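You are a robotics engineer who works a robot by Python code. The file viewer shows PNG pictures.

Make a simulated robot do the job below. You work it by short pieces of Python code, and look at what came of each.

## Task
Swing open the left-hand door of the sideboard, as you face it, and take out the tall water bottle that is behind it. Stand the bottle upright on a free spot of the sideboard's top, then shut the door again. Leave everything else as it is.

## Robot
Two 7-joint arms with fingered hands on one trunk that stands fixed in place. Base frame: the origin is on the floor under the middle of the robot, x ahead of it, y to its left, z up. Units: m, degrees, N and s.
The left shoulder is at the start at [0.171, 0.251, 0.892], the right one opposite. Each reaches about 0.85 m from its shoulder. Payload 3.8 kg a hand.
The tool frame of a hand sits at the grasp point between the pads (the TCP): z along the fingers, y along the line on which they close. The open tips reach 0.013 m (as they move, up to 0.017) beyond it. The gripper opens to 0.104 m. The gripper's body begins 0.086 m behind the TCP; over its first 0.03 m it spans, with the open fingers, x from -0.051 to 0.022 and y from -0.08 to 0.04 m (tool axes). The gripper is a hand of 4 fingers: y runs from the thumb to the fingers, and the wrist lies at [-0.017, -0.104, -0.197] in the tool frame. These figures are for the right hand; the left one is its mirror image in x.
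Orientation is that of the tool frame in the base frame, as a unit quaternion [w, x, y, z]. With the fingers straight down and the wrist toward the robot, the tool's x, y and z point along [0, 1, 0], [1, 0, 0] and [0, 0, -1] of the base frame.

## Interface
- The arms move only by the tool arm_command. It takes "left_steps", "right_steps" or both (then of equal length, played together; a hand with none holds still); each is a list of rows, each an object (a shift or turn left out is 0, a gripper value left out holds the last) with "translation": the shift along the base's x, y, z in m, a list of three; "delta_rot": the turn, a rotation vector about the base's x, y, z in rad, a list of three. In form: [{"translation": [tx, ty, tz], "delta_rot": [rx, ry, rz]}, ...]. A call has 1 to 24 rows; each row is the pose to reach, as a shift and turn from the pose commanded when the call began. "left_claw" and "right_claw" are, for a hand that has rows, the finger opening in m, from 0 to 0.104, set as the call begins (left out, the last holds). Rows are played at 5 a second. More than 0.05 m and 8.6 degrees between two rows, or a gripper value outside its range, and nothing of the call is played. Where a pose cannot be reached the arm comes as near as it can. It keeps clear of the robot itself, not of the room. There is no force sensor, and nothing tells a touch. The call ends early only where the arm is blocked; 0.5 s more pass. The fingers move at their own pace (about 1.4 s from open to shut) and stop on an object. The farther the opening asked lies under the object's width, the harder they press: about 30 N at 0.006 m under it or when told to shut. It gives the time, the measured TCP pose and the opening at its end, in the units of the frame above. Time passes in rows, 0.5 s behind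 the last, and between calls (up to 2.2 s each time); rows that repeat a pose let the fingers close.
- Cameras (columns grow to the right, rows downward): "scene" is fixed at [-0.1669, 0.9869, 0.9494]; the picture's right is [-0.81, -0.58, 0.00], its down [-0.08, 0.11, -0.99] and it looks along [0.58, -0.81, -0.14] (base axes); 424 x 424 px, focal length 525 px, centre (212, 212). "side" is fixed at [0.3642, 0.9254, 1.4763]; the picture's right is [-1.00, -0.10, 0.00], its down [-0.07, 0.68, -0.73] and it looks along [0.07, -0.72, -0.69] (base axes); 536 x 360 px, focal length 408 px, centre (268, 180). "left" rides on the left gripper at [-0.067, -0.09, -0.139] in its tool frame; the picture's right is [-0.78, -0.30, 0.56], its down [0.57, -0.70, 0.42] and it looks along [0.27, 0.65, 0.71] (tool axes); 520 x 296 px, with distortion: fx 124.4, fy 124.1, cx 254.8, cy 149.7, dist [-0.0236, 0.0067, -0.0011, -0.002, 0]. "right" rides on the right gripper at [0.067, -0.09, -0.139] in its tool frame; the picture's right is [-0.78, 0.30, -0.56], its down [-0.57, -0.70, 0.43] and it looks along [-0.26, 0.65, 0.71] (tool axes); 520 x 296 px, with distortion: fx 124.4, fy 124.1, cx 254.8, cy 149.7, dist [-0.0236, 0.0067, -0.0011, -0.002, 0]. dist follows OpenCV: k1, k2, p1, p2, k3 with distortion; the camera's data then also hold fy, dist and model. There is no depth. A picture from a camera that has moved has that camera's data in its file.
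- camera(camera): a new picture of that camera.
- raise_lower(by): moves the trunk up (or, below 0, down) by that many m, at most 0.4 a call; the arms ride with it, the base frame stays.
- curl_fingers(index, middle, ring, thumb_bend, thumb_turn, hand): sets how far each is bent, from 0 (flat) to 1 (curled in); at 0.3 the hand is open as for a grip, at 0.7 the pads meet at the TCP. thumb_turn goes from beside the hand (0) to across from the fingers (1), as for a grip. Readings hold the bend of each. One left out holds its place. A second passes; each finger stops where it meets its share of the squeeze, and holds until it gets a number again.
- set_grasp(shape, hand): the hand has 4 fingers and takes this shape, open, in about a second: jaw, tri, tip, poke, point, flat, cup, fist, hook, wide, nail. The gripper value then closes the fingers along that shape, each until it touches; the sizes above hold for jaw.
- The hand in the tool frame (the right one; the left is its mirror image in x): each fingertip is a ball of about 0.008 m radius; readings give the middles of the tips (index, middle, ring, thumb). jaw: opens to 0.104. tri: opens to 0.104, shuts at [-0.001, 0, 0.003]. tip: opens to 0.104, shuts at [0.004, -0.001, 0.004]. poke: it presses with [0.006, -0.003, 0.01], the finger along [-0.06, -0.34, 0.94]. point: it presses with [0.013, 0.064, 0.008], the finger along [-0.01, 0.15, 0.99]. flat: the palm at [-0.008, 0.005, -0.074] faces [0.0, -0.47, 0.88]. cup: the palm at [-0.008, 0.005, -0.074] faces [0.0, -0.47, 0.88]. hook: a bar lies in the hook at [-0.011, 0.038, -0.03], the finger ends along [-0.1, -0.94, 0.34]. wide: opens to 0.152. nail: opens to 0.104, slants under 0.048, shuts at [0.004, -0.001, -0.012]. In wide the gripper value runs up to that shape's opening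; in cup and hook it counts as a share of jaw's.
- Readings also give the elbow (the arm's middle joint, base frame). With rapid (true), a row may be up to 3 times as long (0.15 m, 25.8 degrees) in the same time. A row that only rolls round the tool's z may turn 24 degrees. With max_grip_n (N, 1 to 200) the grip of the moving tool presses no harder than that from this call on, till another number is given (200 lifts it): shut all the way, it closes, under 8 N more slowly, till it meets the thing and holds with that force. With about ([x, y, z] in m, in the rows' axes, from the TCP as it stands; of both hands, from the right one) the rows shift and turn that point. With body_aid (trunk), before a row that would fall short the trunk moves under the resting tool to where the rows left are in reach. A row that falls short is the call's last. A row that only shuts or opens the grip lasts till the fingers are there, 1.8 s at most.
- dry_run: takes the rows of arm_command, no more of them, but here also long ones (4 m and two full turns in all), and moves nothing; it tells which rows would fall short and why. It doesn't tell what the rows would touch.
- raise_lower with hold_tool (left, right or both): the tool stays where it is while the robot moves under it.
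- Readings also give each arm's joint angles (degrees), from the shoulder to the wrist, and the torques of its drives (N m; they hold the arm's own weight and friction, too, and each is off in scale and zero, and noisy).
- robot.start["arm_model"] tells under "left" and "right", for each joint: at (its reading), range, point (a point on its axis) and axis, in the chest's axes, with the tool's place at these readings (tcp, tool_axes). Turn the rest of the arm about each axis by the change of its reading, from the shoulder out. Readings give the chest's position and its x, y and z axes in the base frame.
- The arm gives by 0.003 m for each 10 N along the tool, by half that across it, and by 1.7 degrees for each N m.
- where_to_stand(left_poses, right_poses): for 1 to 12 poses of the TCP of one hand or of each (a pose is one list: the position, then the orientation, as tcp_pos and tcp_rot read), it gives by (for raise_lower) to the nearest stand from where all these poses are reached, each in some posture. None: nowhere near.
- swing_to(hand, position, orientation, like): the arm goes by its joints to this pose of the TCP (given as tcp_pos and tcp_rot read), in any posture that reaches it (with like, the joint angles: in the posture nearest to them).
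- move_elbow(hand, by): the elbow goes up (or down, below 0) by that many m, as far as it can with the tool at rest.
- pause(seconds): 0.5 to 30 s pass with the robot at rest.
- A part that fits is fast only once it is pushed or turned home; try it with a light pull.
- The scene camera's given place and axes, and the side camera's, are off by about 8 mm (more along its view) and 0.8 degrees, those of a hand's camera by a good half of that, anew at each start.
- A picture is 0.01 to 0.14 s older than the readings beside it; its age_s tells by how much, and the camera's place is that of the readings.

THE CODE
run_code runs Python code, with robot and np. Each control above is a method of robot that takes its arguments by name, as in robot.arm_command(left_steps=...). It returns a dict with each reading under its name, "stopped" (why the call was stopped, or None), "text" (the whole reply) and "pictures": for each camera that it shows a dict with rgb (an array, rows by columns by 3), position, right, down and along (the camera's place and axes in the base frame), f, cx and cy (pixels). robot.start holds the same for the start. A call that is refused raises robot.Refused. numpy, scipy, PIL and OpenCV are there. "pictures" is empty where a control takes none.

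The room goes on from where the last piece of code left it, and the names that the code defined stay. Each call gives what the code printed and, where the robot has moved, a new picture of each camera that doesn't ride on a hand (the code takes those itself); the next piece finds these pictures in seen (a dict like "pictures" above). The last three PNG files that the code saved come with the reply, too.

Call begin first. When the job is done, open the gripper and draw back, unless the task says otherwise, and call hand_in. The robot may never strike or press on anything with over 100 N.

Request:
begin()

```text
The code runs in /workdir/runs/start0.
t: 0.0
left_tcp_pos: [0.3881, 0.4546, 1.0451]
left_tcp_rot: [0.0, 0.707, 0.707, -0.001]
left_opening: 0.104
left_shape: jaw
left_bend: [0.3, 0.3, 0.3, 0.3, 0.98]
left_fingertips: [[-0.0129, 0.0591, 0.0036], [0.0106, 0.0599, 0.0033], [0.035, 0.0598, -0.0006], [0.0005, -0.0604, 0.0005]]
left_joint angles: [44.6, 103.1, 46.3, 104.0, 111.0, -114.3, 25.7]
left_joint torques: [1.86, 11.1, 3.64, -2.35, -0.31, 0.53, 0.03]
left_elbow: [0.1561, 0.5612, 0.9862]
right_tcp_pos: [0.5967, 0.029, 1.036]
right_tcp_rot: [0.0, 0.707, 0.707, 0.0]
right_opening: 0.1036
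right_shape: jaw
right_bend: [0.3, 0.3, 0.3, 0.3, 0.98]
right_fingertips: [[0.0116, 0.0587, 0.0028], [-0.0111, 0.06, 0.0035], [-0.035, 0.0583, -0.0002], [0.0005, -0.0598, 0.0011]]
right_joint angles: [142.0, 0.1, -59.4, 72.6, 70.5, -115.6, 65.5]
right_joint torques: [14.61, 1.97, 4.06, 2.42, -0.62, 0.17, 0.05]
right_elbow: [0.4486, -0.2252, 1.0578]
trunk travel left (down, up): [-0.05, 0.706]
chest position: [0.1576, 0.003, 0.8975]
chest axes: [[0.9118, -0.0007, -0.4107], [0.0, 1.0, -0.0016], [0.4107, 0.0015, 0.9118]]
at 0 s; pictures: scene, side
```

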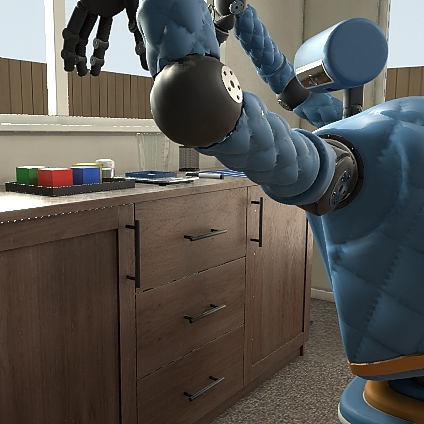

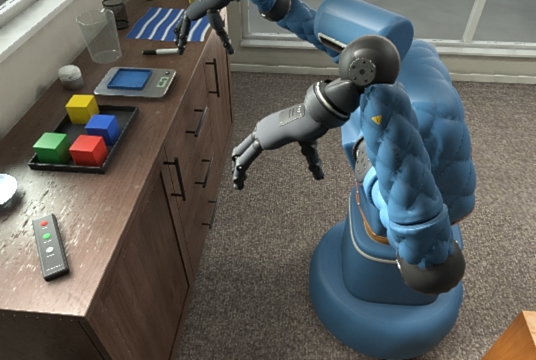

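```python
import numpy as np, cv2
from PIL import Image
print(robot.start.keys())
print(robot.start['arm_model'])
def save(p,name,s=2):
    im=Image.fromarray(p['rgb']); im=im.resize((int(im.width*s),int(im.height*s)),Image.LANCZOS); im.save(name)
for c,p in robot.start['pictures'].items():
    print(c,{k:v for k,v in p.items() if k!='rgb'})
L=robot.camera(camera='left'); R=robot.camera(camera='right')
print(L.keys(), L['text'])
save(robot.start['pictures']['side'],'side.png',2.5)
save(L['pictures']['left'],'l.png',2.5)
save(R['pictures']['right'],'r.png',2.5)
```

```text
dict_keys(['stopped', 'text', 't', 'left_tcp_pos', 'left_tcp_rot', 'left_opening', 'left_shape', 'left_bend', 'left_fingertips', 'left_joint angles', 'left_joint torques', 'left_elbow', 'right_tcp_pos', 'right_tcp_rot', 'right_opening', 'right_shape', 'right_bend', 'right_fingertips', 'right_joint angles', 'right_joint torques', 'right_elbow', 'trunk travel left (down, up)', 'chest position', 'chest axes', 'pictures', 'arm_model'])
{'left': {'at': [44.6, 103.09, 46.34, 104.03, 110.96, -114.29, 25.65], 'range': [[-66.0, 170.0], [-23.0, 147.0], [-147.0, 147.0], [2.0, 144.0], [-164.0, 164.0], [-115.0, 115.0], [-172.0, 172.0]], 'point': [[0.0152, 0.1802, 0.0], [0.0151, 0.2492, 0.0001], [-0.0004, 0.3434, 0.0157], [-0.0368, 0.5582, 0.0815], [-0.0385, 0.5472, 0.1805], [-0.0322, 0.467, 0.3662], [0.0162, 0.4671, 0.34]], 'axis': [[0.0007, -1.0, -0.0015], [0.7086, -0.0006, 0.7056], [0.1604, -0.9737, -0.1619], [0.987, 0.157, 0.0342], [-0.0313, 0.3965, -0.9175], [-0.206, -0.9008, -0.3823], [-0.8786, -0.0017, 0.4775]], 'slides': [False, False, False, False, False, False, False], 'tcp': [0.1443, 0.4506, 0.2306], 'tool_axes': [[-0.0008, 1.0, 0.0021], [0.9101, -0.0001, 0.4143], [0.4143, 0.0022, -0.9101]]}, 'right': {'at':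 [142.05, 0.14, -59.35, 72.63, 70.46, -115.61, 65.49], 'range': [[-66.0, 170.0], [-23.0, 147.0], [-147.0, 147.0], [2.0, 144.0], [-164.0, 164.0], [-115.0, 115.0], [-172.0, 172.0]], 'point': [[0.0154, -0.1831, -0.0006], [0.0155, -0.2521, -0.0007], [0.0746, -0.2524, 0.0759], [0.2006, -0.2277, 0.2638], [0.2022, -0.1574, 0.3345], [0.1613, 0.0084, 0.443], [0.2096, 0.0085, 0.4168]], 'axis': [[0.0007, -1.0, -0.0015], [0.7915, 0.0014, -0.6111], [0.6111, -0.0033, 0.7915], [-0.6814, -0.511, 0.524], [-0.202, 0.8194, 0.5364], [0.4351, -0.4156, 0.7987], [0.8786, 0.0018, -0.4776]], 'slides': [False, False, False, False, False, False, False], 'tcp': [0.3378, 0.0257, 0.3074], 'tool_axes': [[-0.0011, 1.0, 0.0017], [0.9102, 0.0003, 0.4142], [0.4142, 0.002, -0.9102]]}}
scene {'position': array([-0.1669,  0.9869,  0.9494]), 'right': array([-0.8132, -0.582 ,  0.    ]), 'down': array([-0.0819,  0.1144, -0.9901]), 'along': array([ 0.5762, -0.8051, -0.1407]), 'f': 524.6, 'cx': 212.0, 'cy': 212.0, 'age_s': 0.116}
right {'position': array([0.5065, 0.0951, 1.1765]), 'right': array([ 0.2955, -0.7749,  0.5587]), 'down': array([-0.7016, -0.5729, -0.4236]), 'along': array([ 0.6484, -0.2668, -0.7131]), 'f': 124.4, 'cx': 254.8, 'cy': 149.7, 'fy': 124.1, 'dist': array([-0.0236,  0.0067, -0.0011, -0.002 ,  0.    ]), 'model': 'radial', 'age_s': 0.104}
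left {'position': array([0.2996, 0.3872, 1.1834]), 'right': array([-0.2962, -0.7764, -0.5563]), 'down': array([-0.7023,  0.5718, -0.4242]), 'along': array([ 0.6474,  0.2651, -0.7145]), 'f': 124.4, 'cx': 254.8, 'cy': 149.7, 'fy': 124.1, 'dist': array([-0.0236,  0.0067, -0.0011, -0.002 ,  0.    ]), 'model': 'radial', 'age_s': 0.131}
side {'position': array([0.3642, 0.9254, 1.4763]), 'right': array([-0.9953, -0.0966,  0.    ]), 'down': array([-0.0665,  0.6845, -0.7259]), 'along': array([ 0.0702, -0.7225, -0.6878]), 'f': 408.5, 'cx': 268.0, 'cy': 180.0, 'age_s': 0.104}
dict_keys(['stopped', 'text', 'taken', 'pictures']) taken
at 0 s; pictures: side.png, l.png, r.png
```

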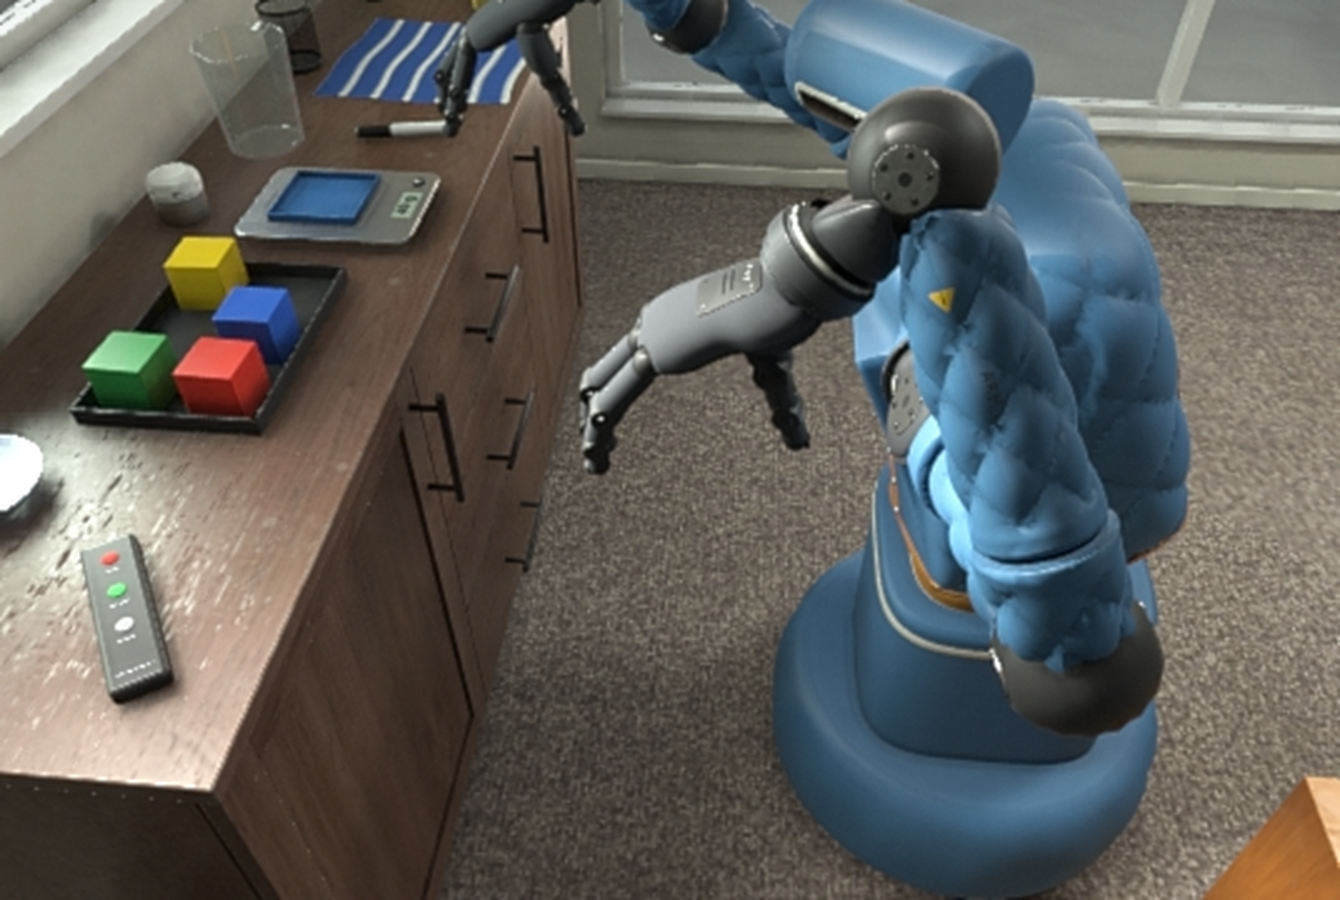

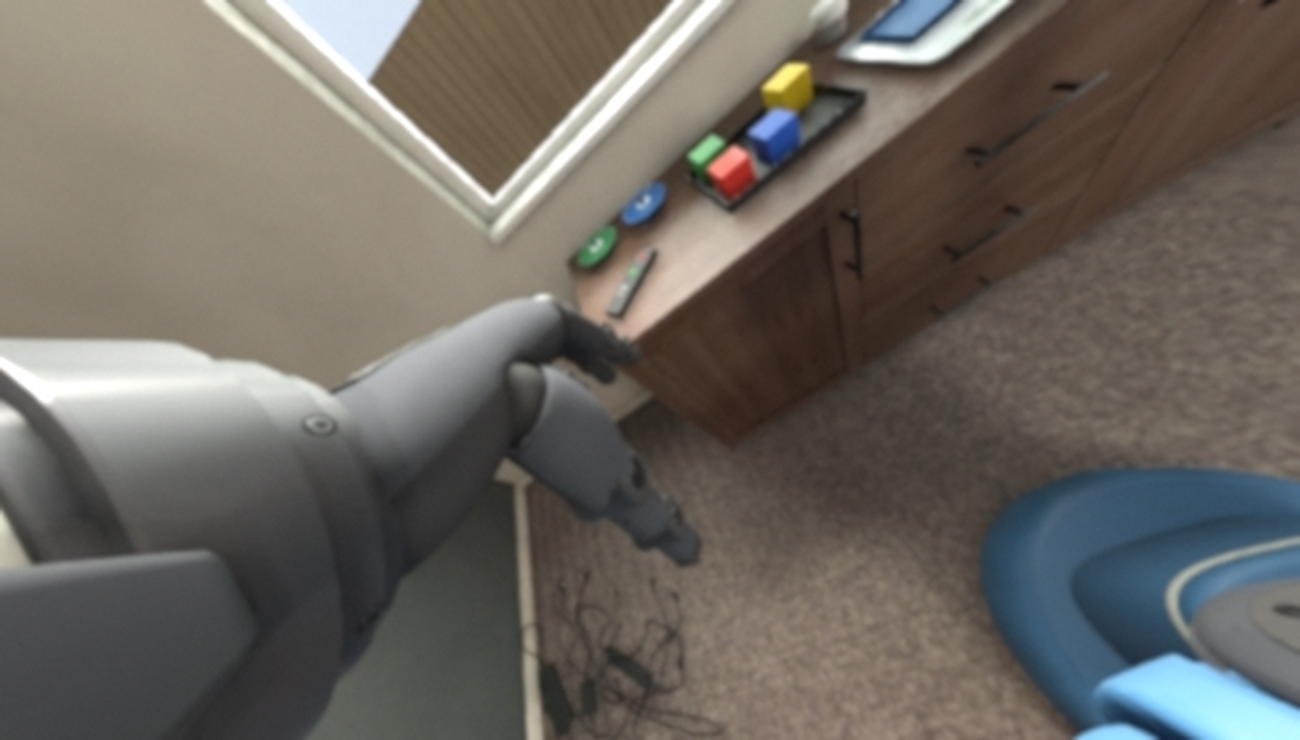

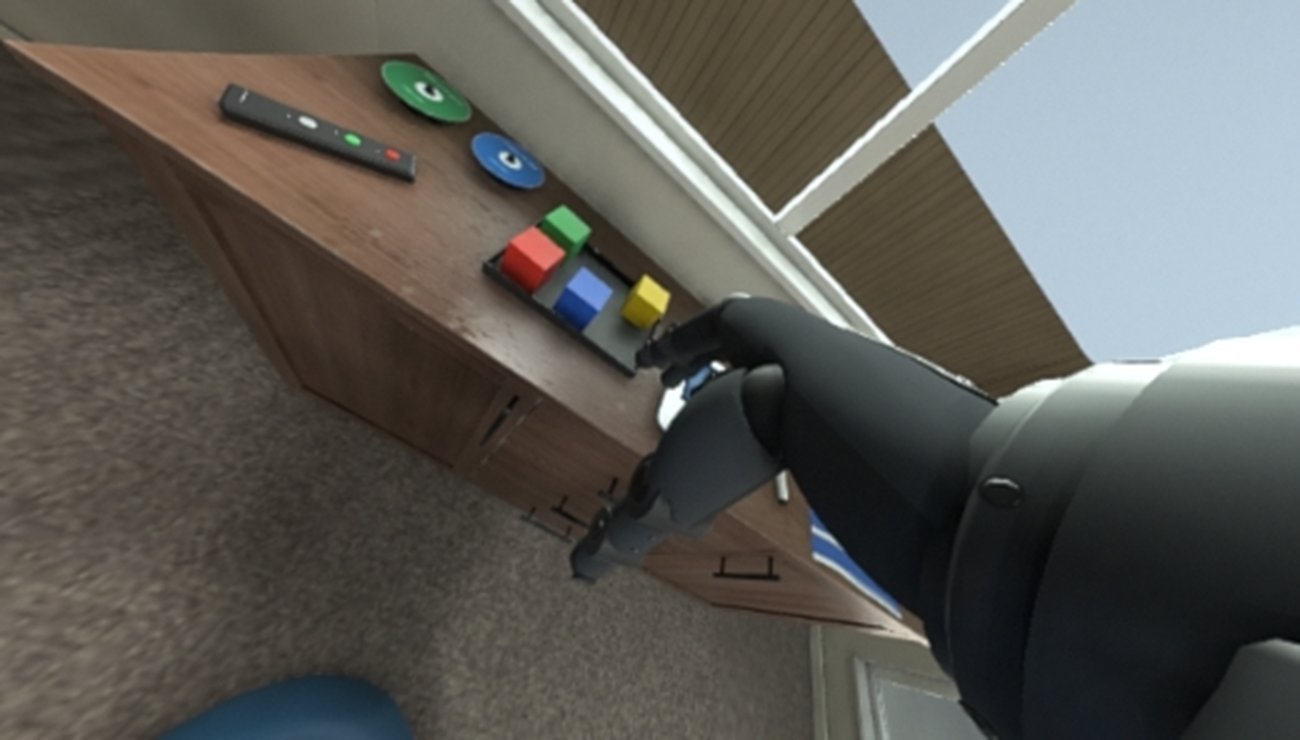

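```python
S0=robot.start['pictures']; L0=L['pictures']['left']; R0=R['pictures']['right']
def ray(p,u,v):
    if 'dist' in p:
        K=np.array([[p['f'],0,p['cx']],[0,p['fy'],p['cy']],[0,0,1]])
        xy=cv2.undistortPoints(np.array([[[u,v]]],float),K,np.array(p['dist']))[0,0]
    else: xy=[(u-p['cx'])/p['f'],(v-p['cy'])/p['f']]
    d=np.array(p['right'])*xy[0]+np.array(p['down'])*xy[1]+np.array(p['along'])
    return np.array(p['position']),d/np.linalg.norm(d)
def proj(p,X):
    X=np.atleast_2d(X)-np.array(p['position'])
    c=np.stack([X@np.array(p['right']),X@np.array(p['down']),X@np.array(p['along'])],1)
    if 'dist' in p:
        K=np.array([[p['f'],0,p['cx']],[0,p['fy'],p['cy']],[0,0,1]])
        return cv2.projectPoints(c.astype(float),np.zeros(3),np.zeros(3),K,np.array(p['dist']))[0][:,0]
    return np.stack([p['f']*c[:,0]/c[:,2]+p['cx'],p['f']*c[:,1]/c[:,2]+p['cy']],1)
def tri(*obs):
    A=np.zeros((3,3));b=np.zeros(3);rs=[]
    for p,u,v in obs:
        o,d=ray(p,u,v);M=np.eye(3)-np.outer(d,d);A+=M;b+=M@o;rs.append((o,M))
    X=np.linalg.solve(A,b)
    return X.round(4),[round(float(np.linalg.norm(M@(X-o))),4) for o,M in rs]
def plane(p,u,v,ax,val):
    o,d=ray(p,u,v);return (o+d*(val-o[ax])/d[ax]).round(4)
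def crop(p,box,name,s=6,gam=1.0,grid=10):
    from PIL import ImageDraw
    a=p['rgb']
    if gam!=1: a=(255*(a/255.)**gam).astype(np.uint8)
    im=Image.fromarray(a).crop(box); im=im.resize((im.width*s,im.height*s),Image.BICUBIC)
    d=ImageDraw.Draw(im)
    for x in range((box[0]//grid+1)*grid,box[2],grid):
        d.line([((x-box[0])*s,0),((x-box[0])*s,8)],fill=(255,255,0)); d.text(((x-box[0])*s+2,8),str(x),fill=(255,255,0))
    for y in range((box[1]//grid+1)*grid,box[3],grid):
        d.line([(0,(y-box[1])*s),(8,(y-box[1])*s)],fill=(255,255,0)); d.text((10,(y-box[1])*s-5),str(y),fill=(255,255,0))
    im.save(name)
crop(S0['scene'],(0,120,330,424),'a.png',4,0.7,20)
crop(S0['side'],(60,120,240,360),'b.png',5,0.7)
crop(L0,(230,40,460,190),'c.png',6,0.7)
```

```text
at 0 s; pictures: a.png, b.png, c.png
```

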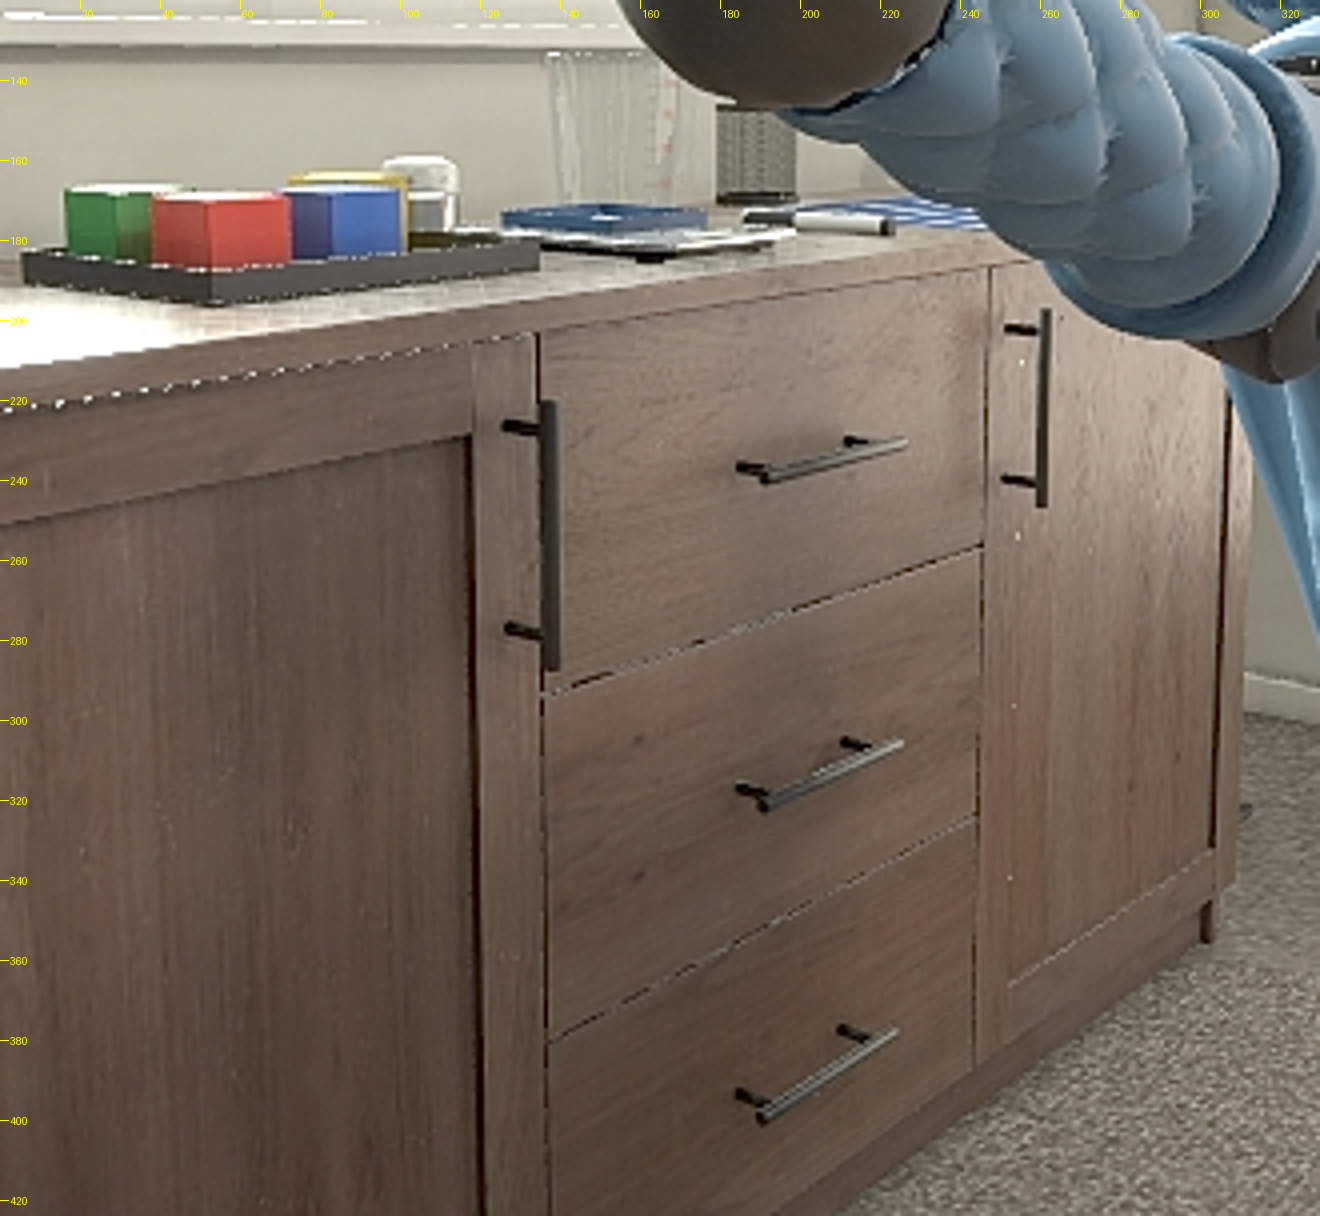

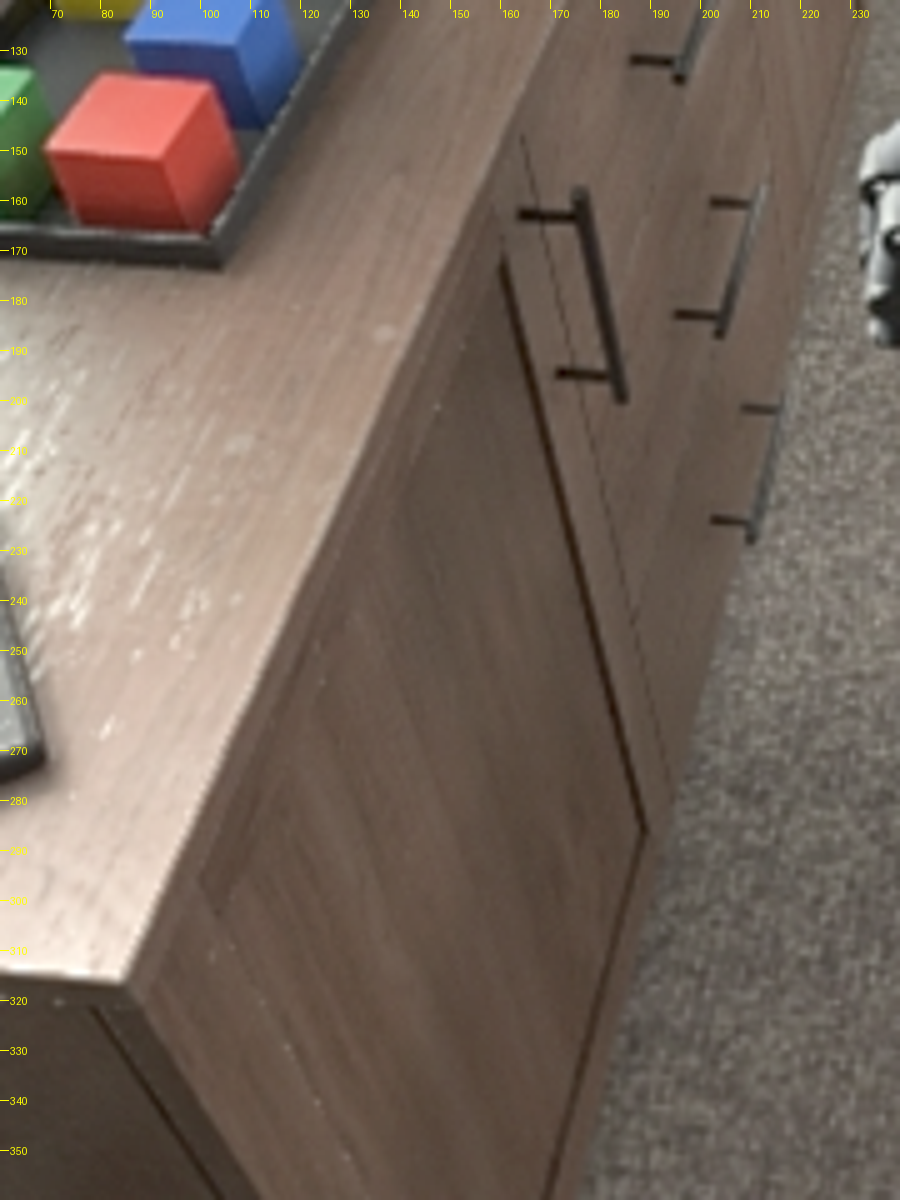

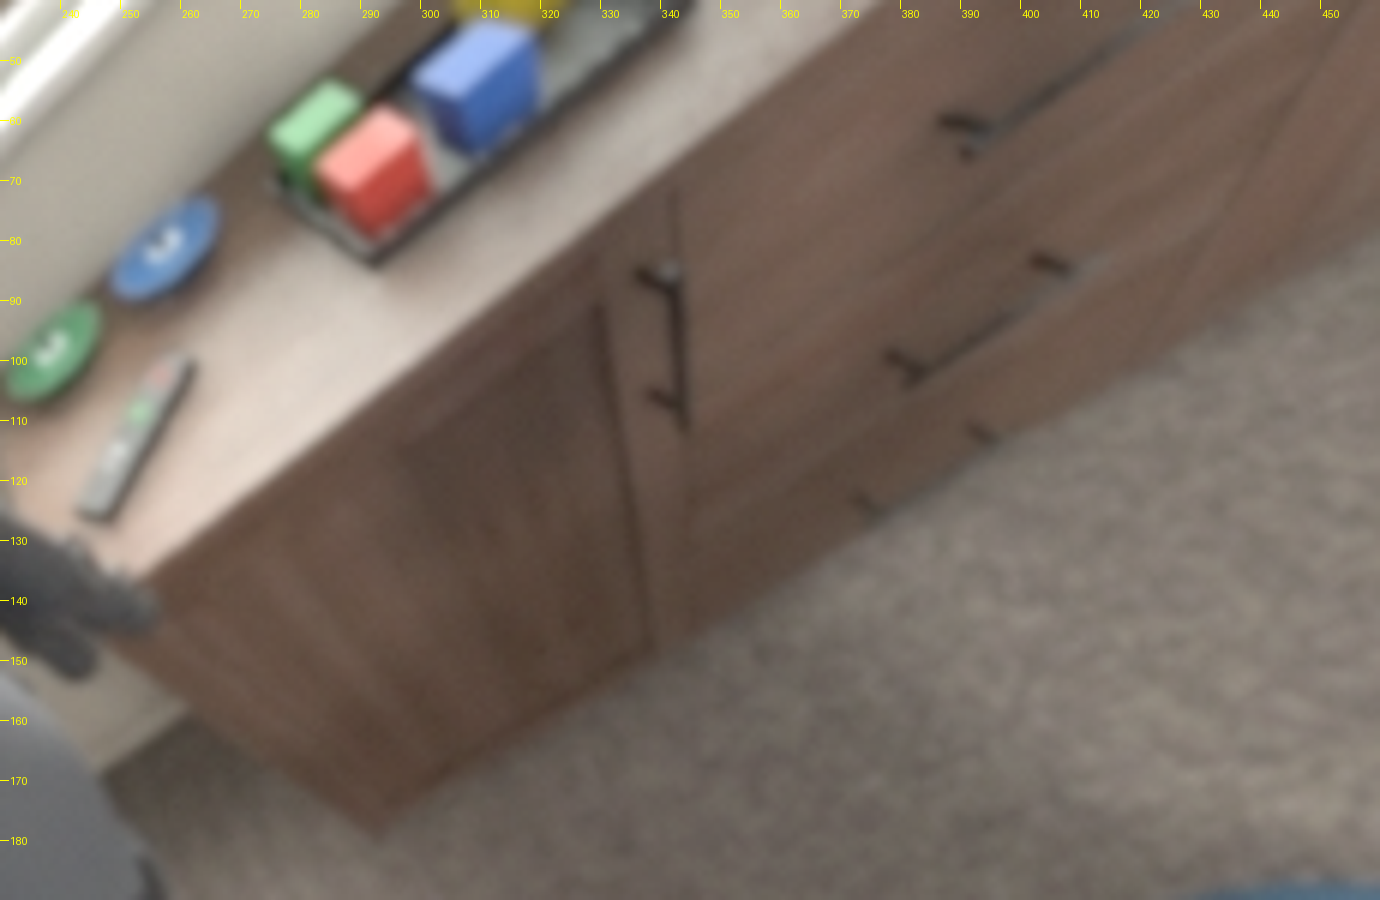

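```python
sc,sd=S0['scene'],S0['side']
pts={
'htop':[(sc,137.3,220.3),(sd,176,158),(L0,341.5,85)],
'hbot':[(sc,138,287.3),(sd,184.3,200),(L0,344,111.5)],
'post1':[(sc,126,226.3),(sd,163.6,162.8),(L0,336.2,85.6)],
'post2':[(sc,126.5,277),(sd,171.3,194.5),(L0,338.3,105.8)],
'doorTR':[(sc,134.3,203),(sd,164.2,146.5),(L0,342,71)],
'tray':[(sc,53,196),(sd,104,173.5),(L0,292,84.5),(R0,483/2.5,270/2.5)],
'corner':[(sd,85,316.5),(R0,8/2.5,42/2.5)],
'dr1post':[(sc,184.5,236.5),(sd,186,132),(L0,386.5,60)],
'dr2post':[(sc,184.5,317),(sd,195,182.7),(L0,377.5,99)],
'dr3post':[(sc,184.5,393.3),(sd,202,224),(L0,372,122.5)],
'panelBR':[(sd,189,286),(L0,338.5,148)],
'panelTR':[(sc,117.3,229),(sd,160.3,171),(L0,329.8,91)],
'rposts':[(sc,251.3,201.8),(sd,514/2.5,157/2.5),(R0,725/2.5,557/2.5)],
}
for k,o in pts.items(): print(k,*tri(*o))
crop(R0,(0,0,280,230),'a.png',5,0.7)
```

```text
htop [0.6929 0.099  0.7534] [0.0066, 0.005, 0.0019]
hbot [0.6929 0.099  0.5894] [0.0055, 0.0062, 0.0018]
post1 [0.7297 0.0985 0.7338] [0.0065, 0.0068, 0.0028]
post2 [0.7283 0.1006 0.6096] [0.0052, 0.0061, 0.0033]
doorTR [0.7225 0.0786 0.7856] [0.01, 0.0134, 0.0042]
tray [0.8266 0.2322 0.811 ] [0.0077, 0.0078, 0.001, 0.0028]
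corner [0.7259 0.5968 0.7986] [0.0018, 0.0018]
dr1post [ 0.7289 -0.1227  0.6746] [0.0079, 0.0069, 0.0028]
dr2post [ 0.73   -0.1232  0.4446] [0.0062, 0.0051, 0.0013]
dr3post [ 0.7319 -0.1235  0.2151] [0.0057, 0.0053, 0.0018]
panelBR [0.7355 0.1267 0.1446] [0.0018, 0.0018]
panelTR [0.7298 0.1287 0.731 ] [0.0075, 0.0078, 0.0031]
rposts [ 0.6861 -0.3753  0.7579] [0.0223, 0.0374, 0.028]
at 0 s; pictures: a.png
```

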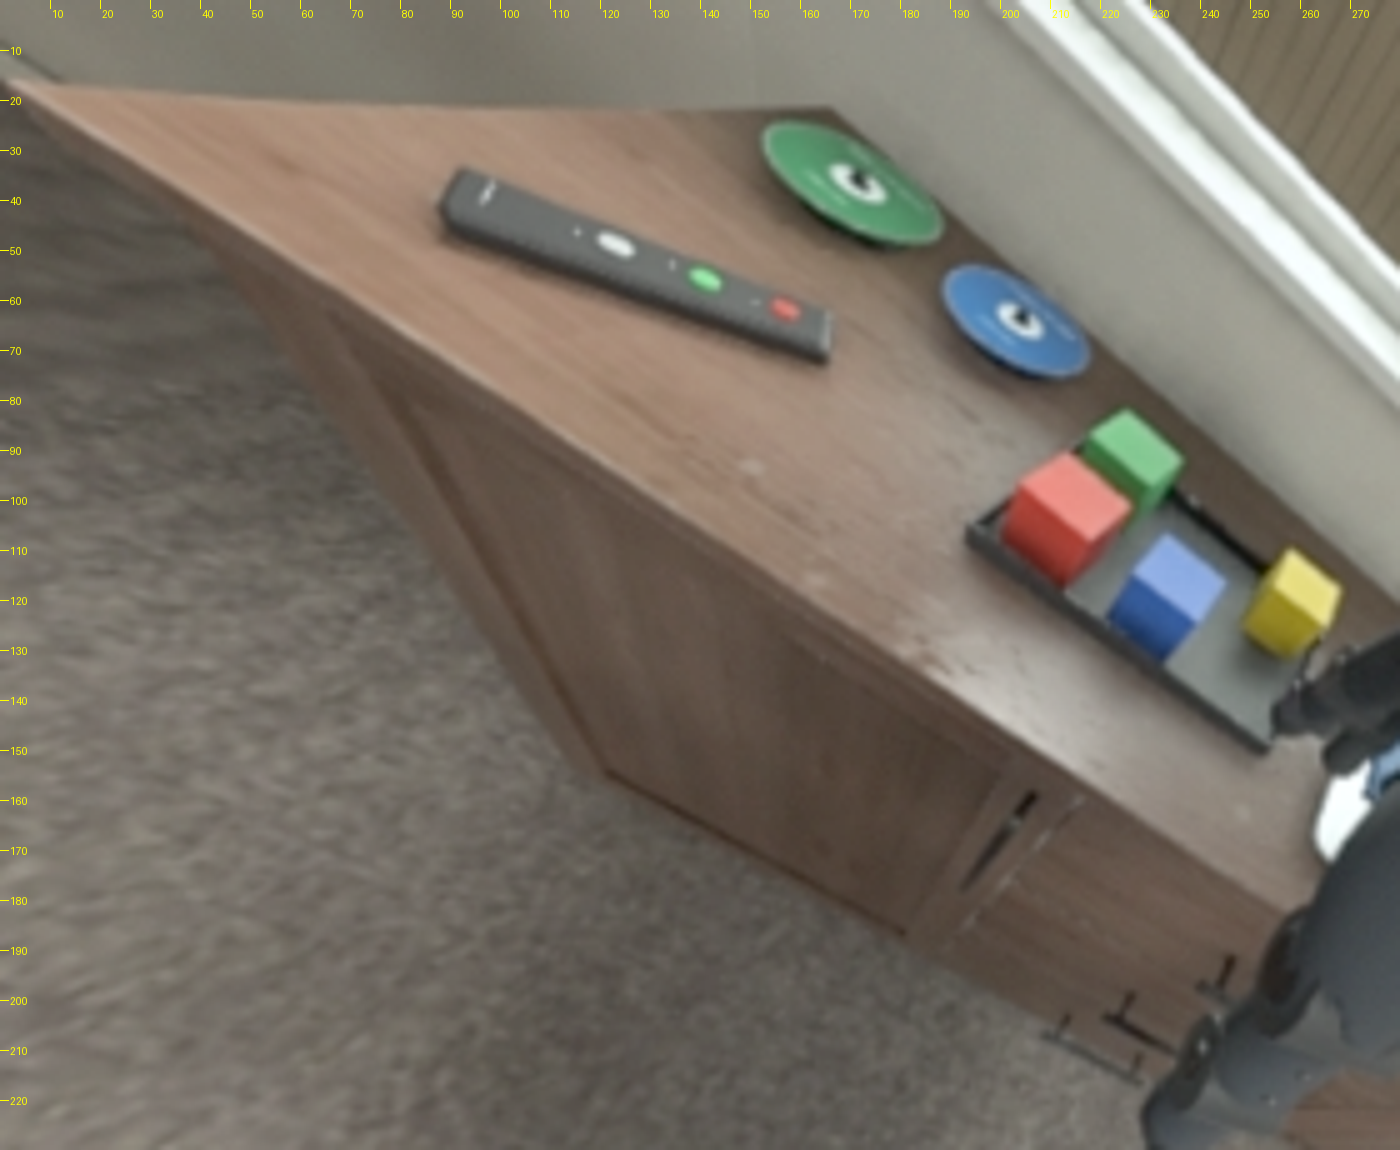

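```python
from scipy.spatial.transform import Rotation as Rot, Slerp
from scipy.optimize import least_squares
AM=robot.start['arm_model']
def q2R(q): return Rot.from_quat([q[1],q[2],q[3],q[0]]).as_matrix()
def R2q(R):
    q=Rot.from_matrix(R).as_quat(); return [float(q[3]),float(q[0]),float(q[1]),float(q[2])]
def rod(a,t):
    K=np.array([[0,-a[2],a[1]],[a[2],0,-a[0]],[-a[1],a[0],0]]); return np.eye(3)+np.sin(t)*K+(1-np.cos(t))*K@K
def fk(h,q,ch):
    m=AM[h]; R=np.eye(3); t=np.zeros(3); P=[]
    for i in range(7):
        a=np.array(m['axis'][i]);a=a/np.linalg.norm(a);p=np.array(m['point'][i])
        P.append(R@p+t)
        Ri=rod(a,np.radians(q[i]-m['at'][i])); t=R@(p-Ri@p)+t; R=R@Ri
    tcp=R@np.array(m['tcp'])+t; Rt=R@np.array(m['tool_axes']).T
    cp,cR=ch
    return cR@tcp+cp, cR@Rt, np.array(P)@cR.T+cp
def chest(r): return np.array(r['chest position']),np.array(r['chest axes']).T
st=robot.start
CH0=chest(st)
print(fk('left',st['left_joint angles'],CH0))
def ik(h,p,R,ch,q0,w=0.002,elb=None):
    rg=np.array(AM[h]['range']); q0=np.clip(np.array(q0,float),rg[:,0]+.6,rg[:,1]-.6)
    def f(q):
        a,B,P=fk(h,q,ch)
        r=[(a-p)*10,Rot.from_matrix(B@R.T).as_rotvec()*2,w*np.radians(q-q0)]
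        if elb is not None: r.append(0.05*(P[3]-elb))
        return np.concatenate(r)
    s=least_squares(f,q0,bounds=(rg[:,0]+.5,rg[:,1]-.5),x_scale=50,max_nfev=60)
    return s.x,float(np.linalg.norm(s.fun[:6]))
def ori(head,pitch=0,roll=0,hand='left'):
    # tool z: heading (deg from +x toward +y), pitch down; thumb side up
    h,p=np.radians([head,pitch])
    z=np.array([np.cos(h)*np.cos(p),np.sin(h)*np.cos(p),-np.sin(p)])
    y=np.array([-np.sin(h),np.cos(h),0])*(1 if hand=='left' else -1)
    R=np.stack([np.cross(y,z),y,z],1)
    return R@rod([0,0,1],np.radians(roll))
HG=np.array([0.735,0.592]); H0=np.array([0.693,0.099])
def onDoor(p,th,hg=None):
    hg=HG if hg is None else hg
    t=-np.radians(th); c,s=np.cos(t),np.sin(t); d=np.array(p[:2])-hg
    return hg+np.array([c*d[0]-s*d[1],s*d[0]+c*d[1]])
np.set_printoptions(precision=3,suppress=True,linewidth=170)
rng=np.random.default_rng(0)
def allik(h,p,R,ch,n=25):
    rg=np.array(AM[h]['range']);out=[]
    for i in range(n):
        q,e=ik(h,p,R,ch,rng.uniform(rg[:,0],rg[:,1])*0.8)
        if e<0.01: out.append((q,fk(h,q,ch)[2]))
    return out
for th,hd,pt in [(0,-15,20),(30,-30,20),(60,-40,20),(85,-45,20)]:
    p=np.r_[onDoor(H0,th),0.68]
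    print(th,p)
    for q,P in sorted(allik('left',p,ori(hd,pt),CH0,14),key=lambda x:x[1][3][2]): print('  ',q.round(0),P[3],P[5])
```

```text
(array([0.38387848, 0.45381656, 1.04769041]), array([[-4.38003362e-04,  9.99985652e-01,  2.94974359e-03],
       [ 1.00000367e+00,  4.59287200e-04, -5.74553978e-04],
       [-4.77976588e-04,  2.94971034e-03, -9.99989328e-01]]), array([[0.17145936, 0.18318936, 0.89096904],
       [0.17140925, 0.25218958, 0.89099089],
       [0.16367748, 0.34642002, 0.91144549],
       [0.15751773, 0.56133487, 0.98607506],
       [0.19668576, 0.55053418, 1.07703966],
       [0.27882932, 0.47070351, 1.24388236],
       [0.31215496, 0.47070019, 1.20008077]]))
0 [0.693 0.099 0.68 ]
   [ 40.  -3. -37. 110. -54. -79. 127.] [0.281 0.217 0.589] [0.482 0.047 0.731]
   [ 30. -19. -24. 110. -63. -62. 116.] [0.231 0.135 0.595] [0.482 0.047 0.731]
   [ 45.   3. -43. 110. -49. -86. 133.] [0.307 0.249 0.597] [0.482 0.048 0.731]
   [ 29. -22. -22. 110. 116.  59. -66.] [0.223 0.119 0.601] [0.482 0.047 0.731]
   [ 51.   9. -50. 110. 136.  93. -41.] [0.335 0.279 0.613] [0.482 0.047 0.731]
   [ 56.  12. -56. 110. -39. -97. 144.] [0.354 0.297 0.627] [0.482 0.048 0.731]
   [  99.   20. -104.  110.    3. -112. -171.] [0.472 0.337 0.806] [0.482 0.048 0.731]
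   [  99.   20. -104.  110.    3. -112. -171.] [0.472 0.337 0.806] [0.482 0.048 0.731]
   [ 112.   16. -117.  110. -163.  110.   22.] [0.488 0.315 0.864] [0.482 0.047 0.731]
30 [0.452 0.186 0.68 ]
60 [0.287 0.382 0.68 ]
   [  8. -22. 103. 143. 101. -99.  19.] [0.081 0.159 0.595] [0.074 0.424 0.731]
   [  5. -22. 100. 143. 101. -96.  18.] [0.067 0.156 0.6  ] [0.074 0.424 0.731]
   [-33. -19.  70. 143. 113. -59.   7.] [-0.087  0.173  0.712] [0.074 0.424 0.731]
   [-47. -13.  59. 143. 123. -45.  -2.] [-0.125  0.205  0.771] [0.074 0.424 0.731]
   [-59.  -4.  51. 143. 140. -33. -19.] [-0.147  0.252  0.835] [0.074 0.424 0.731]
   [-65.   1.  47. 143. -26.  28. 147.] [-0.15   0.281  0.868] [0.074 0.424 0.731]
   [139.  68. 116. 143.  82. 114.  40.] [0.262 0.562 0.919] [0.074 0.424 0.731]
   [  74.  135. -143.  143. -115.  -56. -124.] [-0.01   0.493  1.01 ] [0.074 0.424 0.731]
   [  74.  135. -143.  143.   65.   56.   56.] [-0.007  0.495  1.01 ] [0.074 0.424 0.731]
   [  73.  134. -142.  143. -114.  -57. -124.] [-0.004  0.497  1.011] [0.074 0.424 0.731]
85 [0.24  0.591 0.68 ]
   [  11.   20.  108.   98.   93. -114.   14.] [0.097 0.388 0.607] [0.032 0.652 0.731]
   [ -5.  16.  98.  98. 105. -98.  11.] [0.022 0.371 0.629] [0.032 0.652 0.731]
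   [-13.  16.  93.  98. 112. -90.   9.] [-0.011  0.367  0.649] [0.032 0.652 0.731]
   [-13.  16.  93.  98. 112. -90.   9.] [-0.013  0.367  0.651] [0.032 0.652 0.731]
   [-42.  19.  74.  98. 141. -65. -10.] [-0.096  0.383  0.764] [0.032 0.652 0.731]
   [ 101.  145. -125.   98. -163.  -57.  -54.] [-0.076  0.458  0.932] [0.032 0.652 0.731]
   [  91.  139. -128.   98. -150.  -61.  -65.] [-0.047  0.48   0.963] [0.032 0.652 0.731]
   [  13.  110. -109.   98.   80.  105.   86.] [0.177 0.564 0.977] [0.032 0.652 0.731]
   [  19.  111. -113.   98.   78.  103.   87.] [0.168 0.563 0.982] [0.032 0.652 0.731]
   [  22.  112. -114.   98.   77.  101.   87.] [0.162 0.562 0.985] [0.032 0.652 0.731]
   [  80.  133. -130.   98.   43.   68.  106.] [-0.009  0.503  0.988] [0.032 0.652 0.731]
at 0 s; pictures: none, as the robot has not moved
```

```python
CHS=[(0.0,CH0)]
def show(r,h=None):
    print('stopped:',r['stopped'],'t',r['t'])
    for hh in (['left','right'] if h is None else [h]):
        print(hh,'pos',np.array(r[hh+'_tcp_pos']),'q',np.array(r[hh+'_tcp_rot']),'open',r[hh+'_opening'],'\n  joints',r[hh+'_joint angles'],'elbow',r[hh+'_elbow'],'\n  tq',r[hh+'_joint torques'])
    print('chest',r['chest position'],r['chest axes'][0],r['trunk travel left (down, up)'])
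st=robot.raise_lower(by=0.12); show(st); CHS.append((0.12,chest(st)))
st=robot.raise_lower(by=0.12); show(st); CHS.append((0.24,chest(st)))
print(st['text'])
save(robot.camera(camera='left')['pictures']['left'],'l.png',2)
save(robot.camera(camera='right')['pictures']['right'],'r.png',2)
```

```text
stopped: None t 2.0
left pos [0.391 0.455 1.164] q [ 0.     0.707  0.707 -0.001] open 0.104 
  joints [38.1, 112.0, 28.3, 100.4, 113.6, -98.4, 20.1] elbow [0.0872, 0.5448, 1.1508] 
  tq [2.89, 10.82, 5.5, -3.2, -0.14, 0.53, 0.09]
right pos [0.599 0.029 1.156] q [-0.001  0.707  0.707 -0.001] open 0.1036 
  joints [126.5, -6.6, -49.1, 59.6, 51.8, -115.5, 51.5] elbow [0.4045, -0.1873, 1.153] 
  tq [16.9, 1.89, 3.5, 4.62, -0.37, 0.26, 0.08]
chest [0.1008, 0.0021, 1.0192] [0.9654, -0.0005, -0.2608] [-0.17, 0.586]
stopped: None t 4.0
left pos [0.391 0.455 1.284] q [-0.002  0.707  0.707 -0.001] open 0.104 
  joints [23.8, 117.8, 25.5, 96.0, 115.7, -89.1, 16.8] elbow [0.0517, 0.5299, 1.3] 
  tq [3.95, 11.5, 5.79, -3.06, -0.03, 0.48, -0.07]
right pos [0.597 0.03  1.275] q [-0.002  0.707  0.707  0.   ] open 0.1036 
  joints [116.9, -15.0, -33.8, 44.7, 29.9, -112.1, 37.4] elbow [0.3548, -0.1527, 1.2616] 
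  tq [17.46, 1.42, 1.69, 5.98, -0.32, 0.4, 0.1]
chest [0.056, 0.0026, 1.1401] [0.9901, -0.0003, -0.1402] [-0.29, 0.466]
t: 4.0
left_tcp_pos: [0.3906, 0.4551, 1.2841]
left_tcp_rot: [-0.002, 0.707, 0.707, -0.001]
left_opening: 0.104
left_shape: jaw
left_bend: [0.3, 0.3, 0.3, 0.3, 0.98]
left_fingertips: [[-0.0129, 0.0591, 0.0036], [0.0106, 0.0599, 0.0033], [0.035, 0.0598, -0.0006], [0.0005, -0.0604, 0.0005]]
left_joint angles: [23.8, 117.8, 25.5, 96.0, 115.7, -89.1, 16.8]
left_joint torques: [3.95, 11.5, 5.79, -3.06, -0.03, 0.48, -0.07]
left_elbow: [0.0517, 0.5299, 1.3]
right_tcp_pos: [0.5968, 0.0298, 1.2751]
right_tcp_rot: [-0.002, 0.707, 0.707, 0.0]
right_opening: 0.1036
right_shape: jaw
right_bend: [0.3, 0.3, 0.3, 0.3, 0.98]
right_fingertips: [[0.0116, 0.0587, 0.0028], [-0.0111, 0.06, 0.0035], [-0.0351, 0.0605, 0.0], [0.0005, -0.0598, 0.0011]]
right_joint angles: [116.9, -15.0, -33.8, 44.7, 29.9, -112.1, 37.4]
right_joint torques: [17.46, 1.42, 1.69, 5.98, -0.32, 0.4, 0.1]
right_elbow: [0.3548, -0.1527, 1.2616]
trunk travel left (down, up): [-0.29, 0.466]
chest position: [0.056, 0.0026, 1.1401]
chest axes: [[0.9901, -0.0003, -0.1402], [0.0, 1.0, -0.0019], [0.1402, 0.0019, 0.9901]]
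at 4 s; pictures: scene, side, l.png, r.png
```

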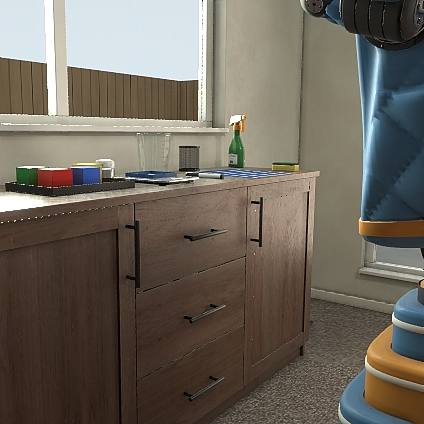

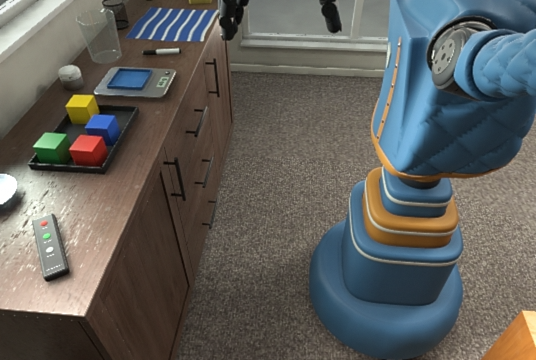

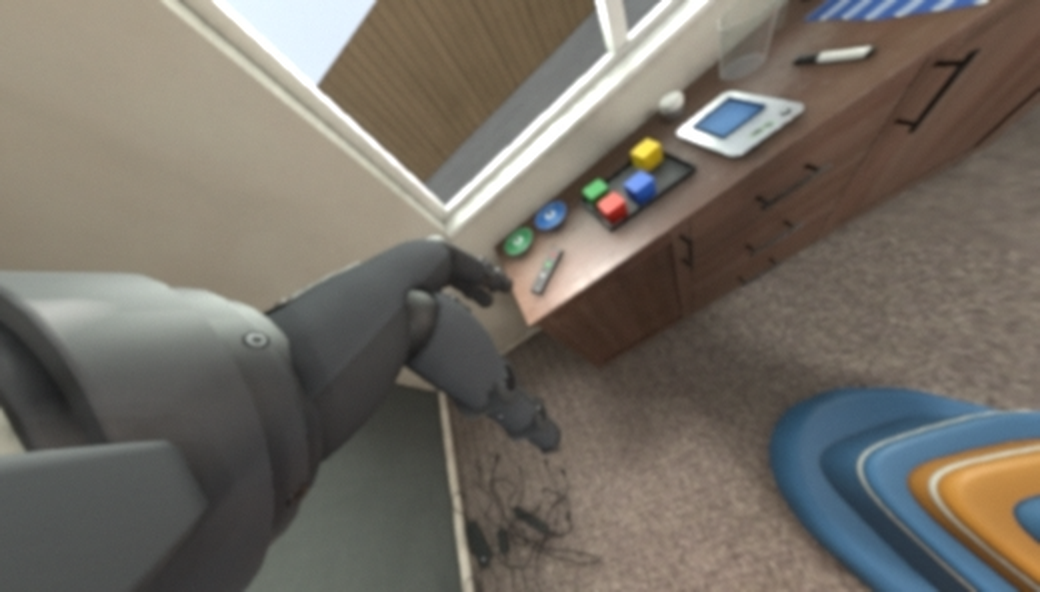

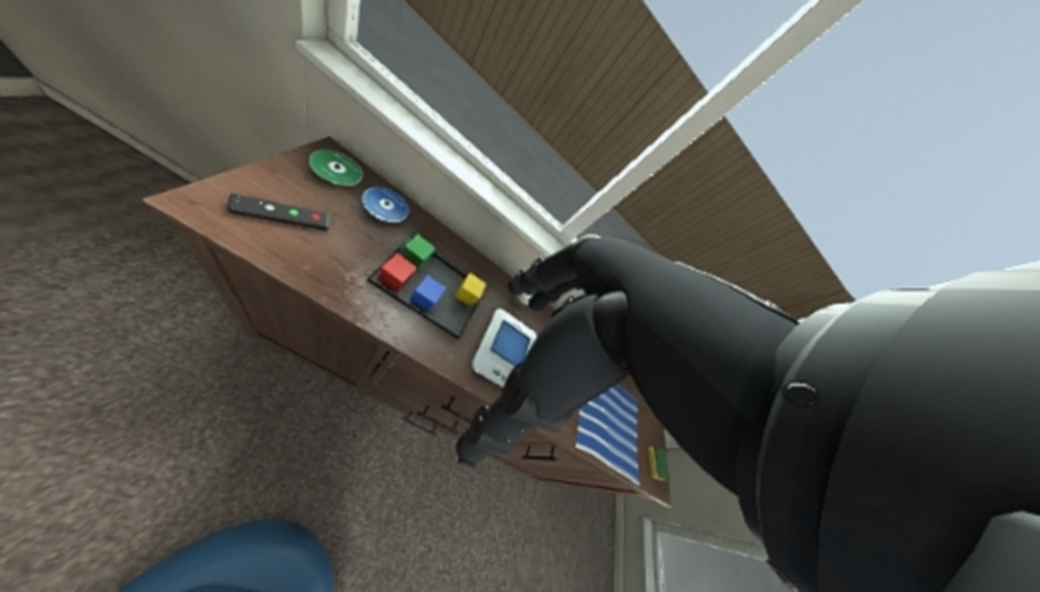

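```python
CMD={h:[np.array(st[h+'_tcp_pos']),q2R(st[h+'_tcp_rot'])] for h in ('left','right')}
def sync(r,h=None):
    for hh in (['left','right'] if h is None else [h]): CMD[hh]=[np.array(r[hh+'_tcp_pos']),q2R(r[hh+'_tcp_rot'])]
def interp(a,b,dp=0.035,dr=7):
    p0,R0_=a;p1,R1=b; rv=Rot.from_matrix(R1@R0_.T).as_rotvec()
    n=max(1,int(np.ceil(max(np.linalg.norm(np.array(p1)-p0)/dp,np.degrees(np.linalg.norm(rv))/dr)-1e-9)))
    return [(p0+(np.array(p1)-p0)*k/n,Rot.from_rotvec(rv*k/n).as_matrix()@R0_) for k in range(1,n+1)]
def rows(h,poses):
    p0,R0_=CMD[h]
    return [{'translation':[float(x) for x in p-p0],'delta_rot':[float(x) for x in Rot.from_matrix(R@R0_.T).as_rotvec()]} for p,R in poses]
def play(h,poses,claw=None,**kw):
    global st
    for i in range(0,len(poses),24):
        ch=poses[i:i+24]; a={h+'_steps':rows(h,ch)}
        if claw is not None: a[h+'_claw']=claw
        st=robot.arm_command(**a,**kw)
        ep=np.linalg.norm(np.array(st[h+'_tcp_pos'])-ch[-1][0]); er=np.degrees(Rot.from_matrix(q2R(st[h+'_tcp_rot'])@ch[-1][1].T).magnitude())
        if st['stopped'] or ep>0.015 or er>5:
            print('!! short',ep,er,st['text']); sync(st,h); return False
        CMD[h]=[np.array(ch[-1][0]),ch[-1][1]]
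    print('err %.4f m %.2f deg'%(ep,er)); return True
def path(h,way,dp=0.035,dr=7):
    cur=CMD[h];out=[]
    for p,R in way:
        p=cur[0] if p is None else np.array(p,float); R=cur[1] if R is None else R
        out+=interp(cur,(p,R),dp,dr);cur=(p,R)
    return out
def go(h,p=None,R=None,claw=None,dp=0.035,dr=7,hold=0,**kw):
    ps=path(h,[(p,R)],dp,dr); return play(h,ps+[ps[-1]]*hold,claw,**kw)
def dry(h,poses):
    print(robot.dry_run(**{h+'_steps':rows(h,poses)})['text'])
def cam(c): return robot.camera(camera=c)['pictures'][c]
def campose(h,p,R):
    s=1 if h=='right' else -1
    d=dict(L0); d['position']=p+R@np.array([0.067*s,-0.09,-0.139])
    Rl=q2R(robot.start[h+'_tcp_rot']); P0=L0 if h=='left' else R0
    for k in ('right','down','along'): d[k]=R@Rl.T@np.array(P0[k])
    return d
for yaw in (0,30,60):
  for pit in (20,35,50):
    R=rod([0,1,0],np.radians(pit))@rod([0,0,1],np.radians(yaw))@CMD['left'][1]
    wr=np.array([0.30,0.62,1.38]); p=wr-R@np.array([0.017,-0.104,-0.197])
    q,e=ik('left',p,R,chest(st),st['left_joint angles'])
    print(yaw,pit,p,q.round(0),round(e,3),proj(campose('left',p,R),np.array([[-0.1,0.48,0.75],[-0.3,0.3,0.45],[-0.2,0.9,0.7]])).round(0).tolist())
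```

```text
0 20 [0.329 0.603 1.159] [  39.  109.   -7.   85.  108. -100.   -7.] 0.0 [[416.0, 278.0], [459.0, 267.0], [309.0, 329.0]]
0 35 [0.271 0.603 1.159] [  37.  114.  -10.   85.  110. -110.   -9.] 0.0 [[359.0, 210.0], [385.0, 199.0], [286.0, 257.0]]
0 50 [0.215 0.603 1.174] [  32.  124.  -18.   85.  116. -114.  -15.] 0.0 [[327.0, 169.0], [348.0, 159.0], [269.0, 214.0]]
30 20 [0.324 0.657 1.161] [ 36. 117. -13.  85.  99. -92.  14.] 0.0 [[397.0, 312.0], [457.0, 331.0], [274.0, 275.0]]
30 35 [0.267 0.657 1.162] [  33.  122.  -16.   85.  100. -101.    8.] 0.0 [[375.0, 231.0], [413.0, 232.0], [279.0, 225.0]]
30 50 [0.212 0.657 1.178] [  31.  126.  -19.   85.  100. -110.    1.] 0.0 [[364.0, 176.0], [395.0, 174.0], [280.0, 187.0]]
60 20 [0.295 0.701 1.172] [ 32. 124. -18.  85.  90. -92.  37.] 0.0 [[356.0, 315.0], [400.0, 348.0], [264.0, 232.0]]
60 35 [0.241 0.701 1.18 ] [ 30. 128. -21.  85.  90. -99.  28.] 0.0 [[381.0, 256.0], [422.0, 276.0], [285.0, 200.0]]
60 50 [0.191 0.701 1.202] [  27.  132.  -24.   85.   89. -105.   19.] 0.0 [[407.0, 205.0], [453.0, 218.0], [301.0, 169.0]]
at 4 s; pictures: none, as the robot has not moved
```

```python
Rdown=CMD['left'][1].copy()
R=rod([0,1,0],np.radians(40))@rod([0,0,1],np.radians(20))@Rdown
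go('left',[0.26,0.62,1.2],R); show(st,'left')
LB=cam('left'); save(LB,'l.png',2.5)
```

```text
err 0.0044 m 0.25 deg
stopped: None t 6.6
left pos [0.258 0.617 1.202] q [-0.281  0.54   0.769 -0.196] open 0.104 
  joints [27.8, 130.4, -14.0, 83.5, 113.9, -104.0, -1.8] elbow [0.0289, 0.4983, 1.3405] 
  tq [2.53, 12.91, 5.8, -3.23, -0.19, -0.19, 0.0]
chest [0.0552, 0.0025, 1.1379] [0.9901, -0.0003, -0.1405] [-0.29, 0.466]
at 7 s; pictures: scene, side, l.png
```

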